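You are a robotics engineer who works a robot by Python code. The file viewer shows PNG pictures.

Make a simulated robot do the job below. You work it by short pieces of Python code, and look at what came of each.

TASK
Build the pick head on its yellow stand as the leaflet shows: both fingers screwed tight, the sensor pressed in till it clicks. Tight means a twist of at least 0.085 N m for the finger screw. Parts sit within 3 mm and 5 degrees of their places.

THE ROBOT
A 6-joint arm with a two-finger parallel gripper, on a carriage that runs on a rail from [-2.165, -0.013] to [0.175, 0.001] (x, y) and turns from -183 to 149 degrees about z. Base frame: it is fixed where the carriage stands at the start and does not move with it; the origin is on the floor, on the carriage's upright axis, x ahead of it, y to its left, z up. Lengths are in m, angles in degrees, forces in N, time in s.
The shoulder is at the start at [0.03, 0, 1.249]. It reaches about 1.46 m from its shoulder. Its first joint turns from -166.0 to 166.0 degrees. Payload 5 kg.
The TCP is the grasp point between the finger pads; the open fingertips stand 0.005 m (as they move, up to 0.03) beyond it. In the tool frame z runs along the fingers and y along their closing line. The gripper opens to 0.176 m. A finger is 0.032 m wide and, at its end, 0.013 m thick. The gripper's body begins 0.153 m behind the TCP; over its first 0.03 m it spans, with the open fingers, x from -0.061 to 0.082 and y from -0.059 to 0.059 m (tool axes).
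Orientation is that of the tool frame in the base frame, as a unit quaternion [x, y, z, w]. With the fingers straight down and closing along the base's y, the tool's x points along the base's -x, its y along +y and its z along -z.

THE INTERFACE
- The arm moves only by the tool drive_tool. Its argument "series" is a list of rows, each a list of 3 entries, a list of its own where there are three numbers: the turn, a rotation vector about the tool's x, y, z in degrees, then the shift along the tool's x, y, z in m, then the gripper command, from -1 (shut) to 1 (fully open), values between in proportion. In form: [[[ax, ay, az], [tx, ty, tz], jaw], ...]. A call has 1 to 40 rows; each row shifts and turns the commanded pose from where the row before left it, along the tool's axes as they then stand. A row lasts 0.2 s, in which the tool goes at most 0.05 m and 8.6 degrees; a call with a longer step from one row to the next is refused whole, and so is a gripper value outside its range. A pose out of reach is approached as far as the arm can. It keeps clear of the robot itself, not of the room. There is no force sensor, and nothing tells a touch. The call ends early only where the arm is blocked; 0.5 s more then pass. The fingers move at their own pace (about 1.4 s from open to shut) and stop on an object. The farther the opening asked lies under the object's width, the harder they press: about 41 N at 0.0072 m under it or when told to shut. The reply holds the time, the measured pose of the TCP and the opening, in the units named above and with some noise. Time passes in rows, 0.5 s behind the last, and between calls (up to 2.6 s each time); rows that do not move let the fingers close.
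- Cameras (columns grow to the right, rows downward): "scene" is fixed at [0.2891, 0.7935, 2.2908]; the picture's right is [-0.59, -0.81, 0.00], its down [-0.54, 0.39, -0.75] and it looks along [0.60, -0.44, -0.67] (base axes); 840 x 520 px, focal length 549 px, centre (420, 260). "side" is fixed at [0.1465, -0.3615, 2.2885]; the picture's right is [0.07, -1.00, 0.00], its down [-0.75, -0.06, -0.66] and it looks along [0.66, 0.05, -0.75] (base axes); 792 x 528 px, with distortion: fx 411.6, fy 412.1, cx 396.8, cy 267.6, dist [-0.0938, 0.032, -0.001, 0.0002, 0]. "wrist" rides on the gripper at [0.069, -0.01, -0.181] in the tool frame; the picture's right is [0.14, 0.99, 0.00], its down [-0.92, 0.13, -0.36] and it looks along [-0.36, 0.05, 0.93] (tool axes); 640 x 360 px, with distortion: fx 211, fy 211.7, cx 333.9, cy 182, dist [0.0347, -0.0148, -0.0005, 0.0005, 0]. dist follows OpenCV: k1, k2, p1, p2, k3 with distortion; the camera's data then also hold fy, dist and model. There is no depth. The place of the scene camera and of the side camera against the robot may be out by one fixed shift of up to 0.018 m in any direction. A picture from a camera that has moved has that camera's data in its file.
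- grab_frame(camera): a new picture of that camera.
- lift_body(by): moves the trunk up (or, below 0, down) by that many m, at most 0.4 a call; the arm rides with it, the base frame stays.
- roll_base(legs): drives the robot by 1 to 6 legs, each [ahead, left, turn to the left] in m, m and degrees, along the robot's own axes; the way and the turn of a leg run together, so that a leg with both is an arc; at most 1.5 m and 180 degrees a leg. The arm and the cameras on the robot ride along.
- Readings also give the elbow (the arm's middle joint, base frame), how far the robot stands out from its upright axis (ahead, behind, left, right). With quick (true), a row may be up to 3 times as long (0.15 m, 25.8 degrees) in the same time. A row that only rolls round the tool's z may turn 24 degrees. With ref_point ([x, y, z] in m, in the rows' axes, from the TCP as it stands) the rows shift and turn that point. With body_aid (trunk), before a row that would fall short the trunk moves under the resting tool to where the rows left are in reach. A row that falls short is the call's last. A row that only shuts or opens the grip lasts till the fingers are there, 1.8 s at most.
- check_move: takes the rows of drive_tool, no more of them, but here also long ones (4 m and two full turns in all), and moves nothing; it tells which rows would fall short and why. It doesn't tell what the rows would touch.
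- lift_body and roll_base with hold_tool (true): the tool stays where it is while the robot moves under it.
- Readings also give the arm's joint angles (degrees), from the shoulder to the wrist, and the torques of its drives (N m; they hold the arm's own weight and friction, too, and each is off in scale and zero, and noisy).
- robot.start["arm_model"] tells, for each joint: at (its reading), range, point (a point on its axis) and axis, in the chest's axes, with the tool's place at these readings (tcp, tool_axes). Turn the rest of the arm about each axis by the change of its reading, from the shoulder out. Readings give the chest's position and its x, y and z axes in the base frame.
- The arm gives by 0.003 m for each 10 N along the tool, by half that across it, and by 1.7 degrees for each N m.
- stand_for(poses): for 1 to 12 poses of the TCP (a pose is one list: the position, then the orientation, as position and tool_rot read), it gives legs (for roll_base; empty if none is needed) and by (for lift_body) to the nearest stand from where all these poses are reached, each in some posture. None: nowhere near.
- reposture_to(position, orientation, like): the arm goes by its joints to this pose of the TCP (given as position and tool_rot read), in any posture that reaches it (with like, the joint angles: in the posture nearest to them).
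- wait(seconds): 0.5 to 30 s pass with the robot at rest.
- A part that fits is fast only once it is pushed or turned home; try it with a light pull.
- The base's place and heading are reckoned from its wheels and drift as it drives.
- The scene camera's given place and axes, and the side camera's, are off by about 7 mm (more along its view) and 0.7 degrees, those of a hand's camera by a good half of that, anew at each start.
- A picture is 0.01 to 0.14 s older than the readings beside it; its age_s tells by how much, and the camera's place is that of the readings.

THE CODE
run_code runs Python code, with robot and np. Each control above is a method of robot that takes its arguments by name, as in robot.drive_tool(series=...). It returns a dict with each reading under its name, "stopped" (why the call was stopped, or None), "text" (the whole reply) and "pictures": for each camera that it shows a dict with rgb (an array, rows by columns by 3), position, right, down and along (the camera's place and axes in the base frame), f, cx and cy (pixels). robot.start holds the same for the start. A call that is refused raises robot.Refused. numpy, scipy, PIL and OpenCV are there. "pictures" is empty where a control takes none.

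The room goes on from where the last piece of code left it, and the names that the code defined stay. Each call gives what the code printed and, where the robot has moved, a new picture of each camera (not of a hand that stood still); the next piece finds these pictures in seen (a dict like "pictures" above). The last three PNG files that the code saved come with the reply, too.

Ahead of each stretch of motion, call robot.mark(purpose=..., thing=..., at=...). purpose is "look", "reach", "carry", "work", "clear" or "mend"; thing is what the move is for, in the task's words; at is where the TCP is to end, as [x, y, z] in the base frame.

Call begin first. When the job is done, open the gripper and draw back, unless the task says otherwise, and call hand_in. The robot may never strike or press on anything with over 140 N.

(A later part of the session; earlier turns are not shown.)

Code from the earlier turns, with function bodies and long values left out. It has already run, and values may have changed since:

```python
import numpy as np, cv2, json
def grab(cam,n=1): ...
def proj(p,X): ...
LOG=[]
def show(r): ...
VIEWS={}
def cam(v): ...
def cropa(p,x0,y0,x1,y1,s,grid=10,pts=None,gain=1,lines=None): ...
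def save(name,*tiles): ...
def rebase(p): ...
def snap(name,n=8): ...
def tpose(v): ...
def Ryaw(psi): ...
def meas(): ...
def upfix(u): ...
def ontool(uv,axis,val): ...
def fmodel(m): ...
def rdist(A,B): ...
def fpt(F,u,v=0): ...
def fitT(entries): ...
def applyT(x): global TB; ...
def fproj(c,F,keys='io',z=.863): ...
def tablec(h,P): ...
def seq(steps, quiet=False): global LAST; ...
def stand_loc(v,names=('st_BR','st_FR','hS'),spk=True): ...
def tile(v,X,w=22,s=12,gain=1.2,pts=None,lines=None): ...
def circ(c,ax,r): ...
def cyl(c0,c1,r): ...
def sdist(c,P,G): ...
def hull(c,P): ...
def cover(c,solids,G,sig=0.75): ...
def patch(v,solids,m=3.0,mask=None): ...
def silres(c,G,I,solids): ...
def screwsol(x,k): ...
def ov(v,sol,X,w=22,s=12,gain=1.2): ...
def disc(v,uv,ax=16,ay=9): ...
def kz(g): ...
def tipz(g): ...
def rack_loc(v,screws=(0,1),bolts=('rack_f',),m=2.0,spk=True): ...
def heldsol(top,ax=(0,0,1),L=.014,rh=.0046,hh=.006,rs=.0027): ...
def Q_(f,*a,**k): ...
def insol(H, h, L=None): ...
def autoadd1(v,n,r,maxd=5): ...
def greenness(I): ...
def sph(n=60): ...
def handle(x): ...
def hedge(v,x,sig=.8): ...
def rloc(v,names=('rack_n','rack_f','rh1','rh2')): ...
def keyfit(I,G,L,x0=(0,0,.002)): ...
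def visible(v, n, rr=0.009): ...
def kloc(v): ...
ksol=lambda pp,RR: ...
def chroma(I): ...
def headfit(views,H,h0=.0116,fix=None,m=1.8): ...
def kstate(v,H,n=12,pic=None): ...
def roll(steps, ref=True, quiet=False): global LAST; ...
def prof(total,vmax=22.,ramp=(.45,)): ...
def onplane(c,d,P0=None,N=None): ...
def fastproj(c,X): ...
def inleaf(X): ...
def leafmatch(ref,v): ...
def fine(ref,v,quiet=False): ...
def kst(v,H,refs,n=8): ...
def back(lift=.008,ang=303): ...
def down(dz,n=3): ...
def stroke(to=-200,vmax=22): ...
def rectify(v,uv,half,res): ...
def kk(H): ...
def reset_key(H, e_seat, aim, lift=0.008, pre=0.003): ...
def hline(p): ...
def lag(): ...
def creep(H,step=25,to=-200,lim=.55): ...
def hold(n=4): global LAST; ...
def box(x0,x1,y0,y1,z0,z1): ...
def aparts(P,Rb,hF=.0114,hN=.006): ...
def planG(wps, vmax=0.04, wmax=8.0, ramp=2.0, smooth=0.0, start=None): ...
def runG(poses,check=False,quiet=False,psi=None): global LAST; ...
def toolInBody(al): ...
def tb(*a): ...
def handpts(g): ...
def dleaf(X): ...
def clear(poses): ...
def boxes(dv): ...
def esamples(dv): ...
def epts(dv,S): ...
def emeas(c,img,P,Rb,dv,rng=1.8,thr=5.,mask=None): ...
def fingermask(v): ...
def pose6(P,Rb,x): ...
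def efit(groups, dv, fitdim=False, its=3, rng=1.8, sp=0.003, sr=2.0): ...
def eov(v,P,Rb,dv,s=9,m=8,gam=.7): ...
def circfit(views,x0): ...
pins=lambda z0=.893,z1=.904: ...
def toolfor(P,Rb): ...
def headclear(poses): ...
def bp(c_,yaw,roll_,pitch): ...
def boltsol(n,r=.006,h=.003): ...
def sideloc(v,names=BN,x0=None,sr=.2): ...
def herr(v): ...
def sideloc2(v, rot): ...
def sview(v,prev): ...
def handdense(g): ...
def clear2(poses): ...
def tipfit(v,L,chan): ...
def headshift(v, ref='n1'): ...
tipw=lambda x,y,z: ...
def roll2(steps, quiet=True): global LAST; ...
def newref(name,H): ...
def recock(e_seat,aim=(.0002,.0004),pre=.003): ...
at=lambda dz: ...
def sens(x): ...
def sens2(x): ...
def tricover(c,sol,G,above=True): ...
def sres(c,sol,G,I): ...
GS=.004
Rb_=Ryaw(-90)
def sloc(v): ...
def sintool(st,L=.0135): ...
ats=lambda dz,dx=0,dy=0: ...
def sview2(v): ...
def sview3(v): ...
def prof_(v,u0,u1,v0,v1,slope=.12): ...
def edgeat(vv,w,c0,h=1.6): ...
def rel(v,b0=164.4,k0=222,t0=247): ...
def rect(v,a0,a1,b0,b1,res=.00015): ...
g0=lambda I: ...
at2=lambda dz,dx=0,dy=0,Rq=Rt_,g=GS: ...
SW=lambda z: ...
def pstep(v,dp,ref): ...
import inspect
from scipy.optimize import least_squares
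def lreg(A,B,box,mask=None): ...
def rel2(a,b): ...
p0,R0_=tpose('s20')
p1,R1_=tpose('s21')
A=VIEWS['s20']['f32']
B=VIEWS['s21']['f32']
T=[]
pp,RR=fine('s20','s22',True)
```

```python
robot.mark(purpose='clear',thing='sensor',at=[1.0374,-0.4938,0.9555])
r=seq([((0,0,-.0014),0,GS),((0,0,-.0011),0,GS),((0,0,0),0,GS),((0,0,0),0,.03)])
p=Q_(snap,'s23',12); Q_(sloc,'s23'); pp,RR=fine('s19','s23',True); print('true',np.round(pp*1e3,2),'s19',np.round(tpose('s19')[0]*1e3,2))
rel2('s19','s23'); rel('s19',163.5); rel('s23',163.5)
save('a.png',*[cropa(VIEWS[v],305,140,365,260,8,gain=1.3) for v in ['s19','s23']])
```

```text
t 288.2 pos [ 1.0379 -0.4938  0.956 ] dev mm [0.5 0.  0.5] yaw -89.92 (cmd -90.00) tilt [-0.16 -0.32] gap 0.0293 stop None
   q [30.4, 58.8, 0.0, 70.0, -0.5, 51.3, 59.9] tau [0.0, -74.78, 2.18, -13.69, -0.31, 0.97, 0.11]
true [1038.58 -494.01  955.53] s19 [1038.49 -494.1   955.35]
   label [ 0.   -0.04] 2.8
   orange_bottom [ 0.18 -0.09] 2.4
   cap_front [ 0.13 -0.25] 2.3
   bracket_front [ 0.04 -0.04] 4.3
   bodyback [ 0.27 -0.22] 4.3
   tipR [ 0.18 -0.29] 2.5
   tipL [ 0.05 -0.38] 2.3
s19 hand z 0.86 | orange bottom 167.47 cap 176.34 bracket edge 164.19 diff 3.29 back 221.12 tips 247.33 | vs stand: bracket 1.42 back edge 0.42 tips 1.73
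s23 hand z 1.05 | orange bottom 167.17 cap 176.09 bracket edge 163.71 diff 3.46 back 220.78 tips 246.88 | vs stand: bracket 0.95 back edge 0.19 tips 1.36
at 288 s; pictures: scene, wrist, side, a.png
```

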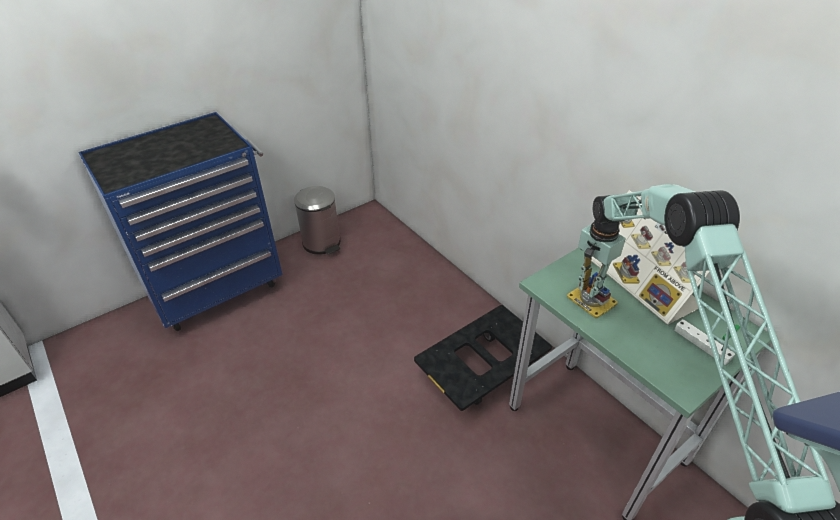

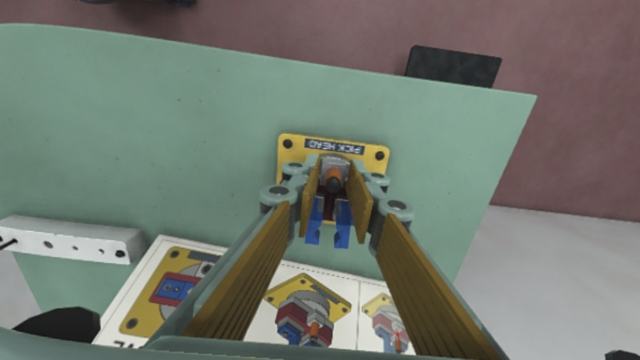

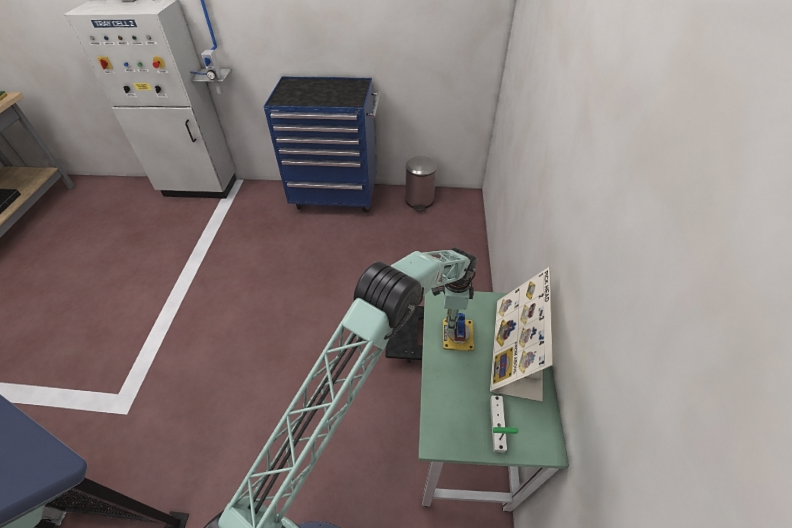

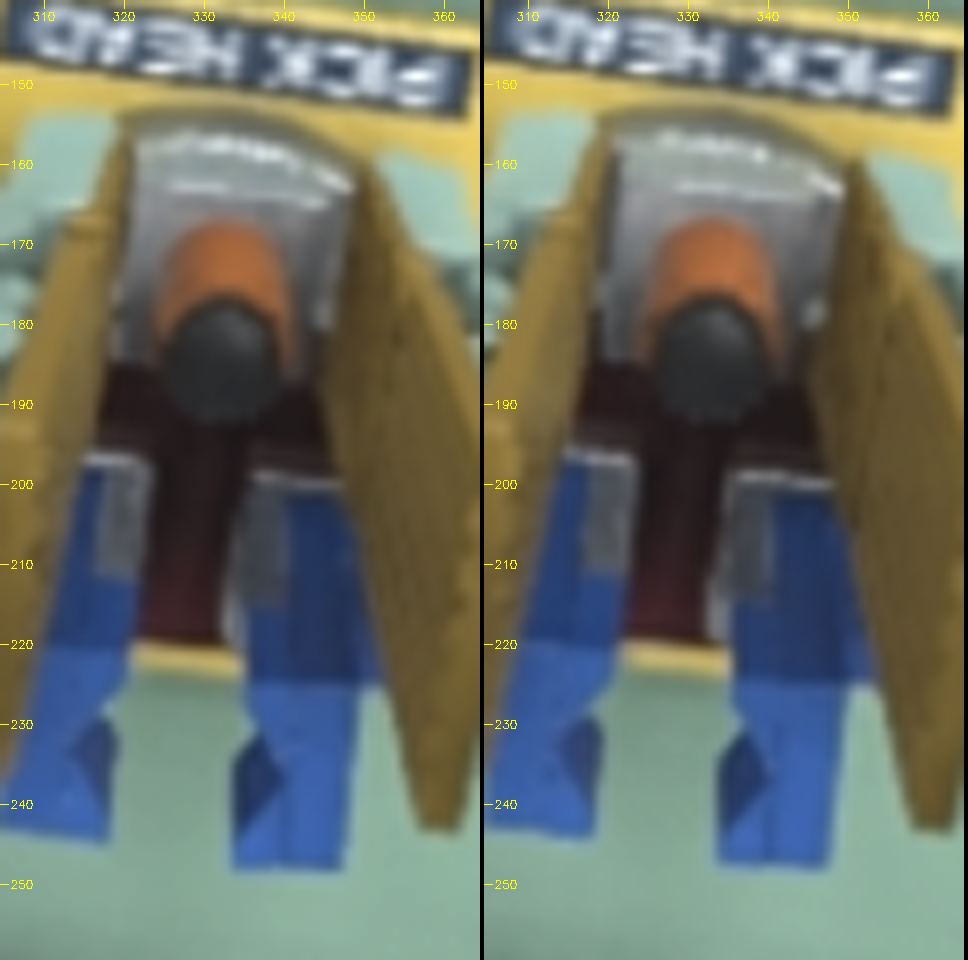

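```python
end=np.array([1.03,-0.42,1.10])
robot.mark(purpose='clear',thing='pick head',at=[float(x) for x in end])
way=planG([(np.array([1.0376,-0.490,1.005]),Rb_,0.03),(end,Rb_,0.13)],vmax=.035,ramp=1.5,smooth=.5)
for q in way: print(np.round(q[0],4),round(q[2],3))
r=runG(way,psi=-90)
p=Q_(snap,'fin',12)
save('a.png',cropa(VIEWS['fin'],0,60,640,360,3,grid=40))
save('b.png',cropa(VIEWS['fin'],290,140,380,230,10,gain=1.2))
```

```text
[ 1.0374 -0.493   0.9657] 0.03
[ 1.0375 -0.4904  0.9934] 0.03
[ 1.0364 -0.4787  1.0203] 0.046
[ 1.0344 -0.4606  1.0449] 0.072
[ 1.0324 -0.4426  1.0694] 0.098
[ 1.0307 -0.426   1.0919] 0.121
[ 1.03 -0.42  1.1 ] 0.13
t 290.1 pos [ 1.0303 -0.416   1.0976] dev mm [ 0.3  4.  -2.4] yaw -89.84 (cmd -90.00) tilt [ 0.08 -0.57] gap 0.1301 stop None
   q [26.5, 47.8, 0.0, 75.7, -0.6, 56.1, 63.7] tau [1.46, -68.76, 1.22, -14.2, -0.43, 0.94, -0.09]
at 290 s; pictures: scene, wrist, side, a.png, b.png
```

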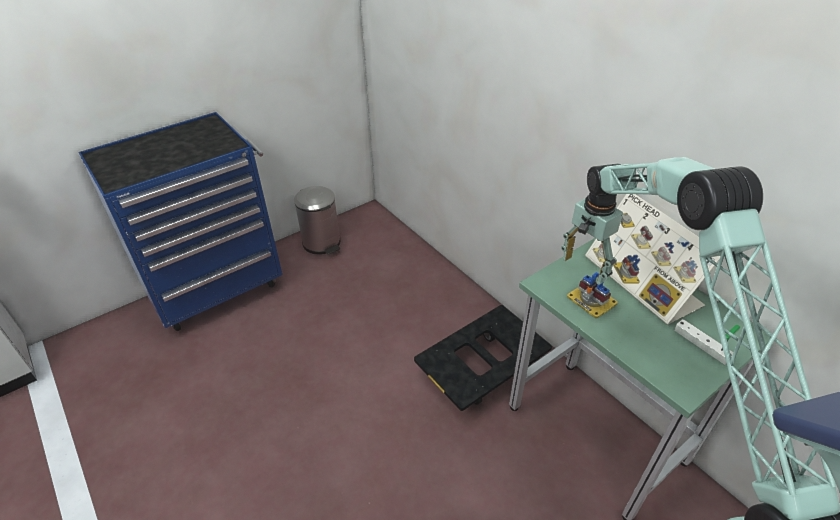

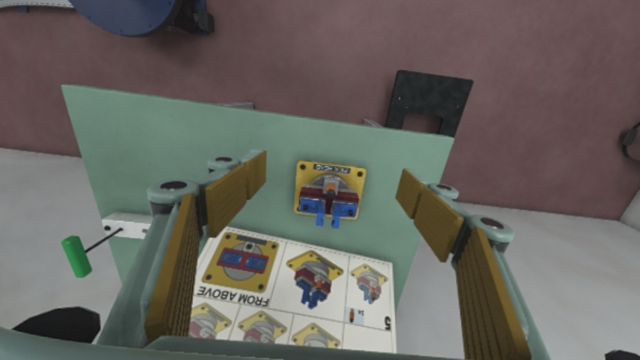

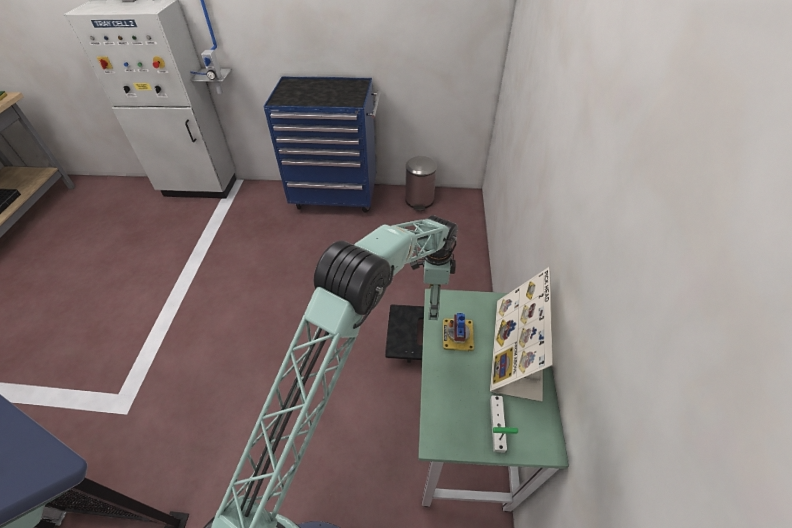

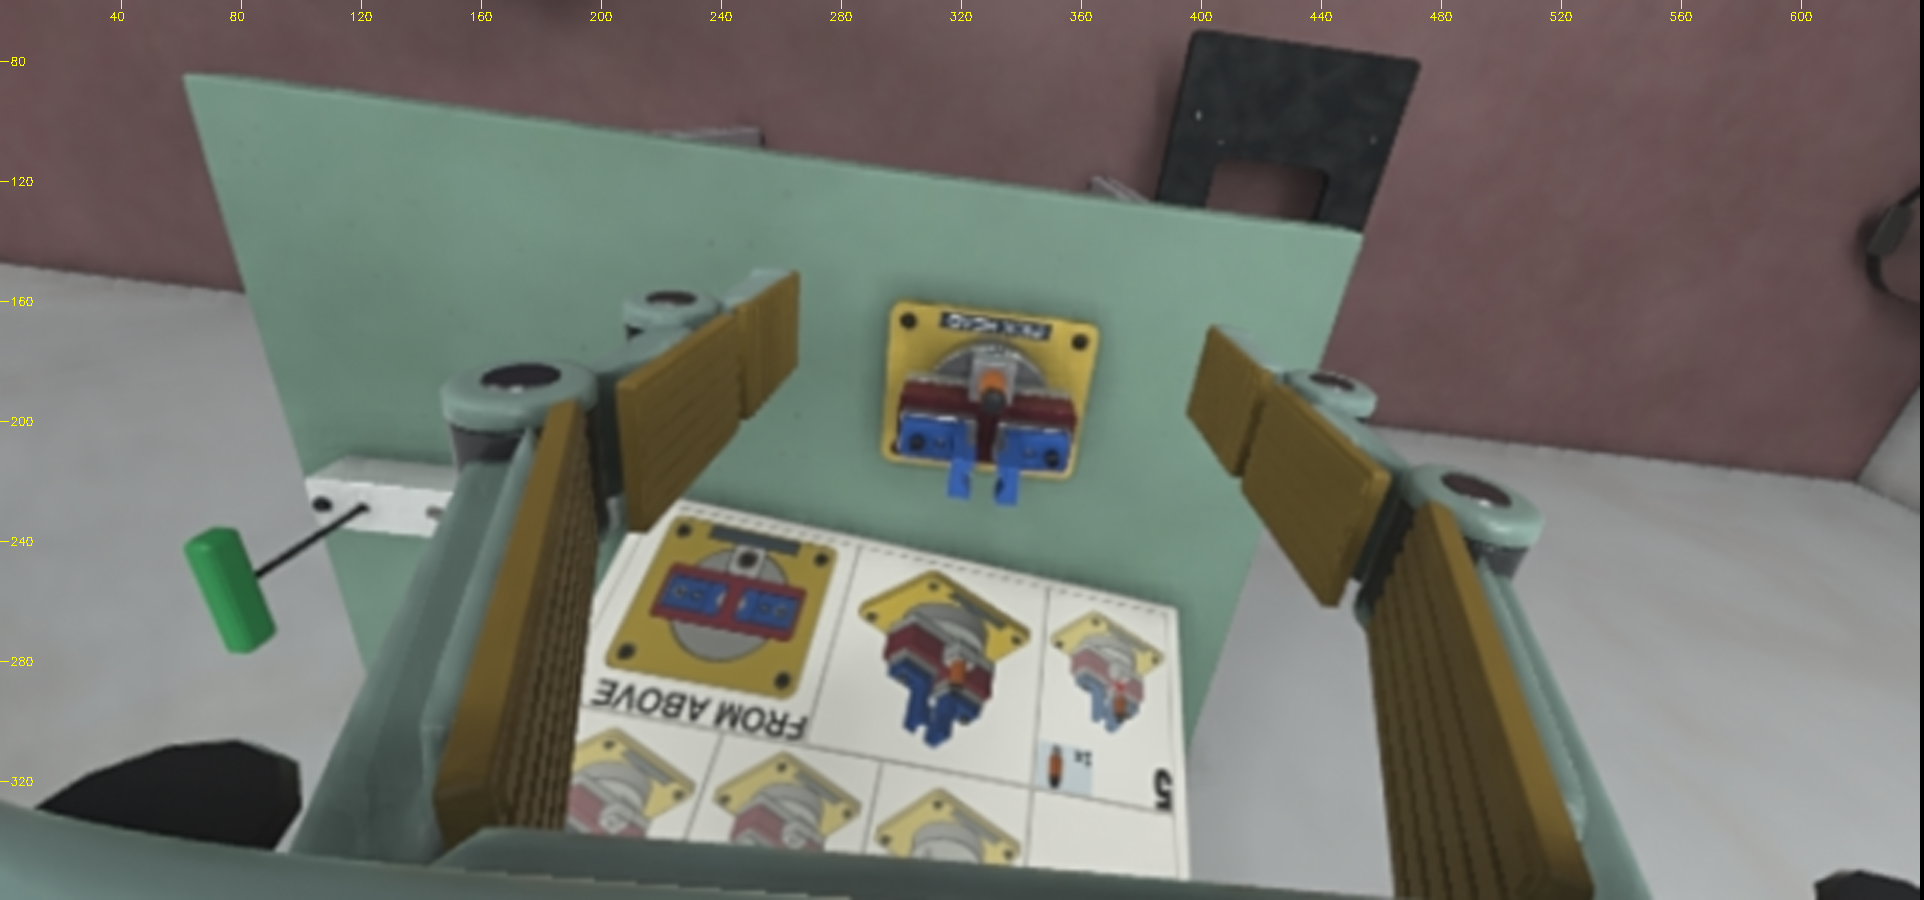

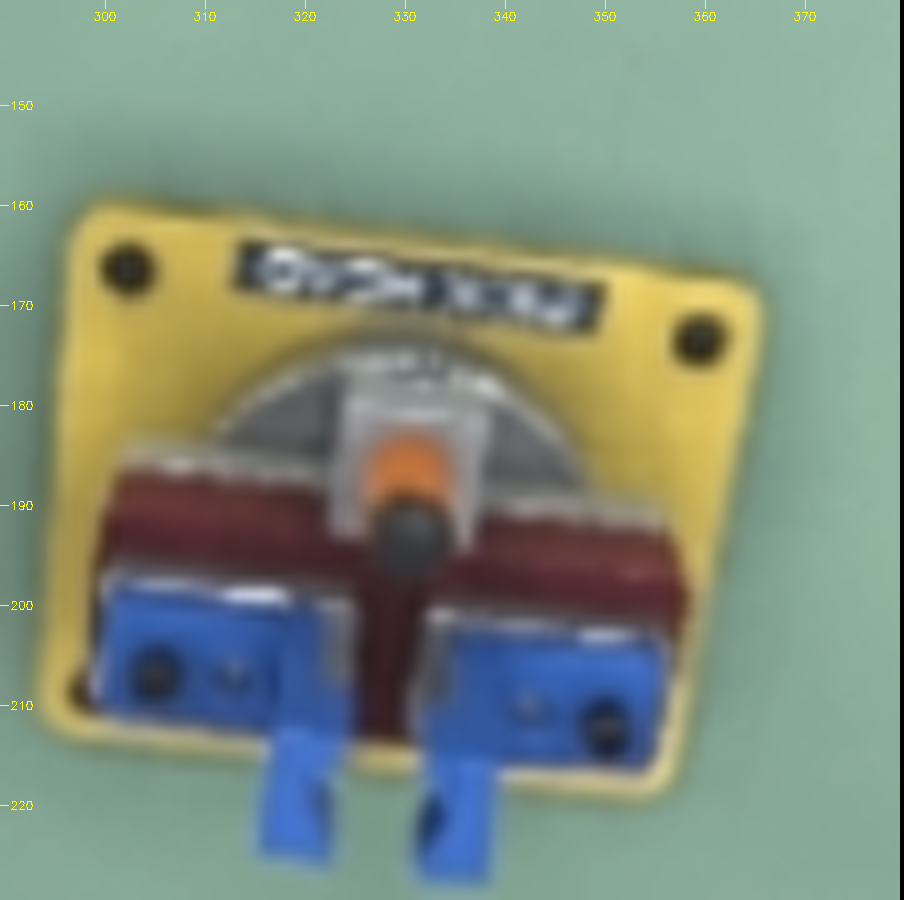

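```python
S0=robot.start['pictures']['scene']; D0=robot.start['pictures']['side']
S1=grab('scene',8); D1=grab('side',8)
print(type(S1), S1.keys() if isinstance(S1,dict) else None)
save('a.png',cropa(D0,410,255,580,475,5,grid=20),cropa(D1,410,255,580,475,5,grid=20))
save('b.png',cropa(S0,560,170,760,380,4,grid=20),cropa(S1,560,170,760,380,4,grid=20))
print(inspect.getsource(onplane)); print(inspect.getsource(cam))
```

```text
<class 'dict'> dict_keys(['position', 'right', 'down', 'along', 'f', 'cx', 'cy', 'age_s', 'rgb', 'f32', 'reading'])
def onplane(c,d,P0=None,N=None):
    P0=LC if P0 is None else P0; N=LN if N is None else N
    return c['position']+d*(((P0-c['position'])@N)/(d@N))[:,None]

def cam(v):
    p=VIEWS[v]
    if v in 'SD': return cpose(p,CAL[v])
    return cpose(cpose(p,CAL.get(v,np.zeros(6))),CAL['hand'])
at 290 s; pictures: a.png, b.png
```

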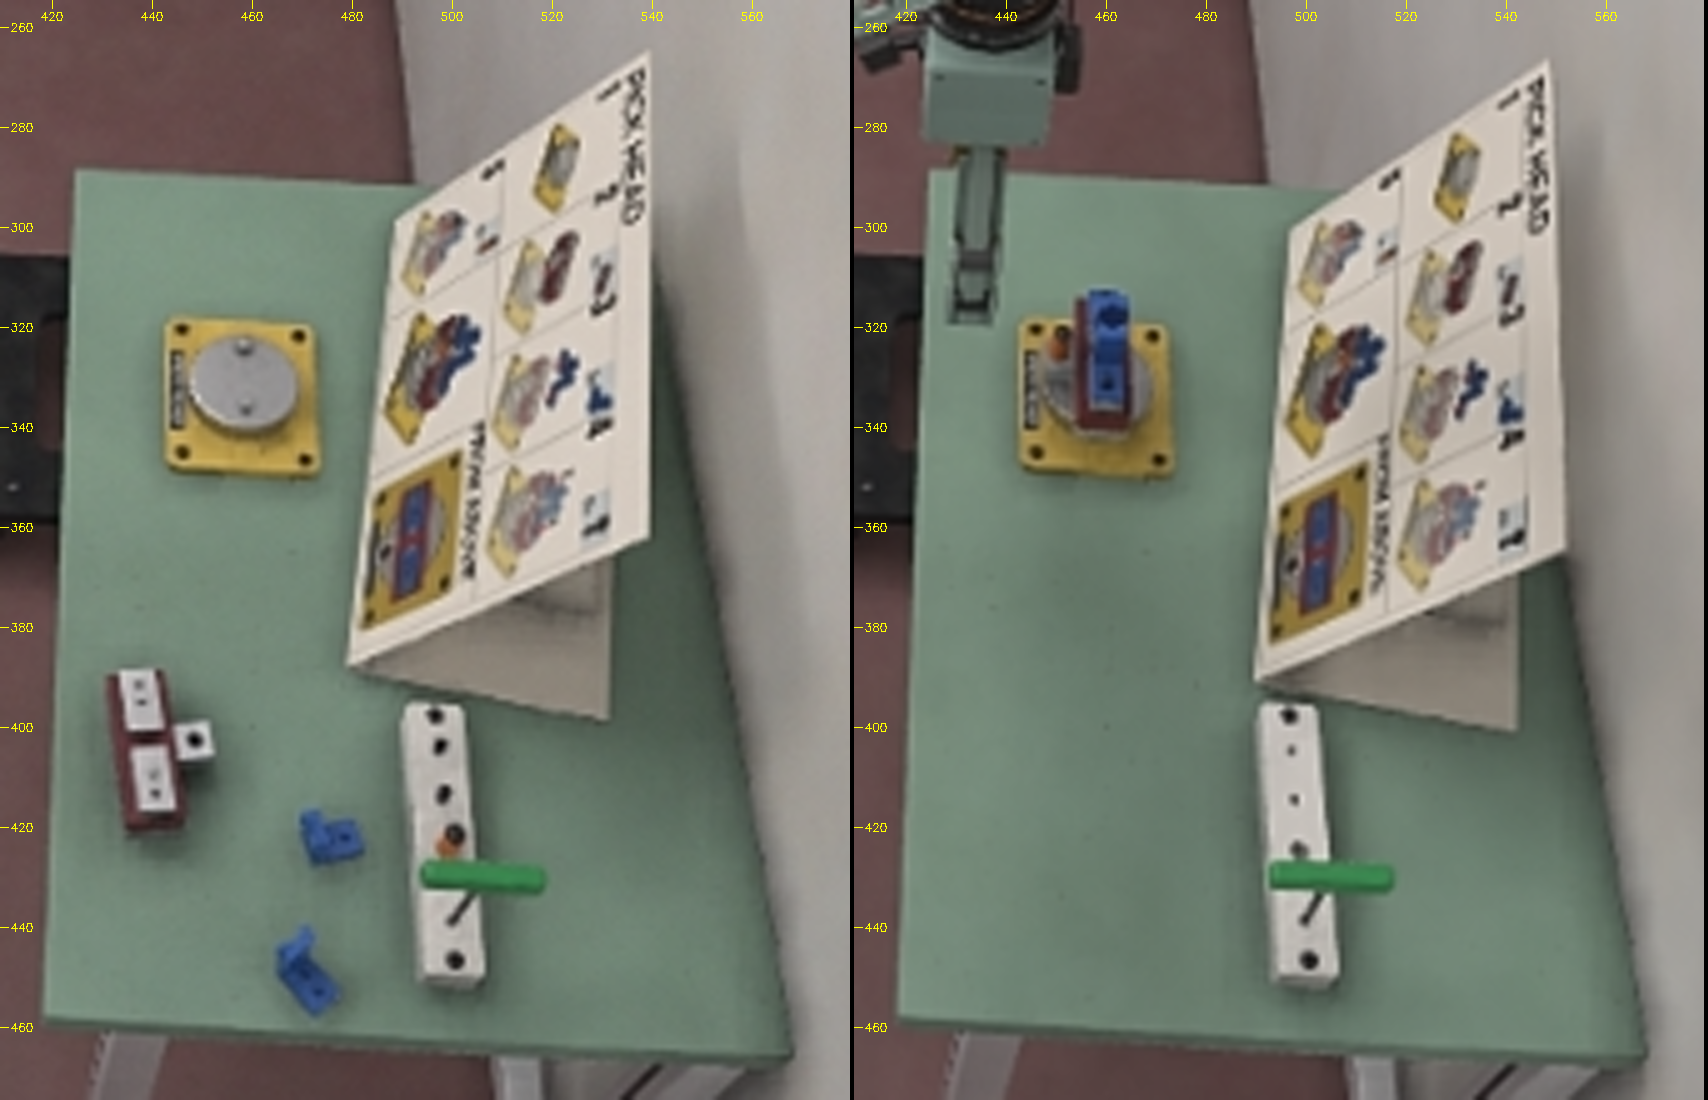

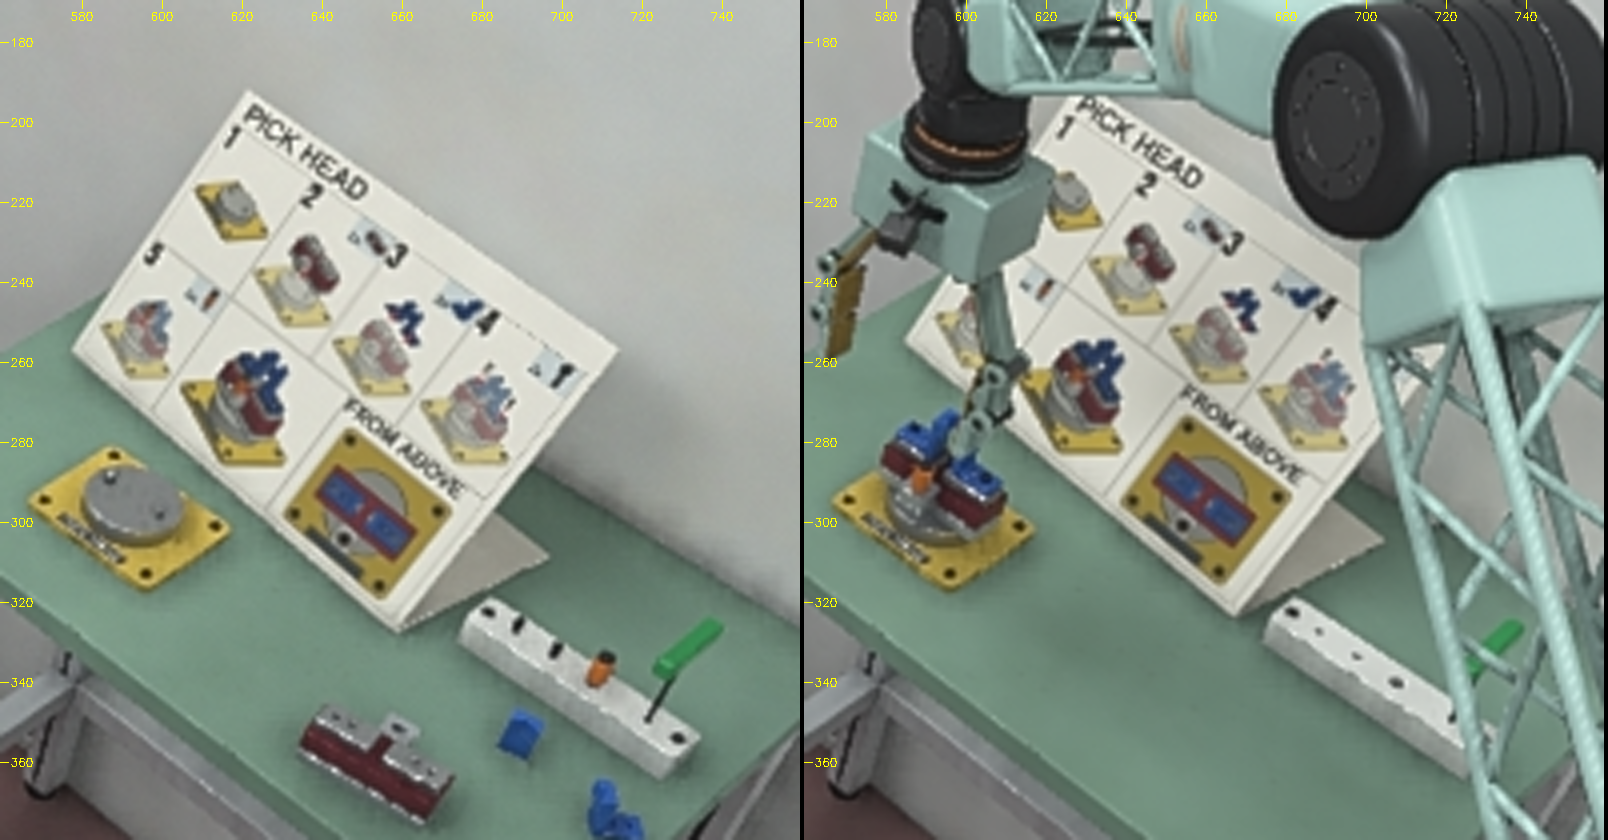

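```python
c=cam('D')
def bp_(uv,z=.8632):
    s=least_squares(lambda x:proj(c,np.array([x[0],x[1],z])).ravel()-uv,[.9,-.7]); return s.x
st=[(478.7,387.0),(488.2,298.0),(531.2,398.2)]; nw=[(489.6,390.2),(496.4,299.8),(542.2,400.2)]
P_=np.array([bp_(np.array(u)) for u in st]); N_=np.array([bp_(np.array(u)) for u in nw])
print(np.round(P_,4),np.round((N_-P_)*1e3,1),np.round(np.linalg.norm(N_-P_,axis=1)*1e3,1))
ang=lambda X:np.degrees(np.arctan2(*(X[1]-X[0])[::-1])); print('turn',ang(N_)-ang(P_))
print('centre shift',np.linalg.norm(((N_[1]+N_[2])-(P_[1]+P_[2]))/2)*1e3)
```

```text
[[ 0.8155 -0.6067]
 [ 1.232  -0.6683]
 [ 0.783  -0.7973]] [[-10.2 -39.7]
 [ -7.3 -35. ]
 [ -5.5 -39.6]] [41.  35.7 40. ]
turn 0.6913196702431046
centre shift 37.844133737477385
at 290 s; pictures: none, as the robot has not moved
```

Request:
hand_in()

```text
Handed in.
```

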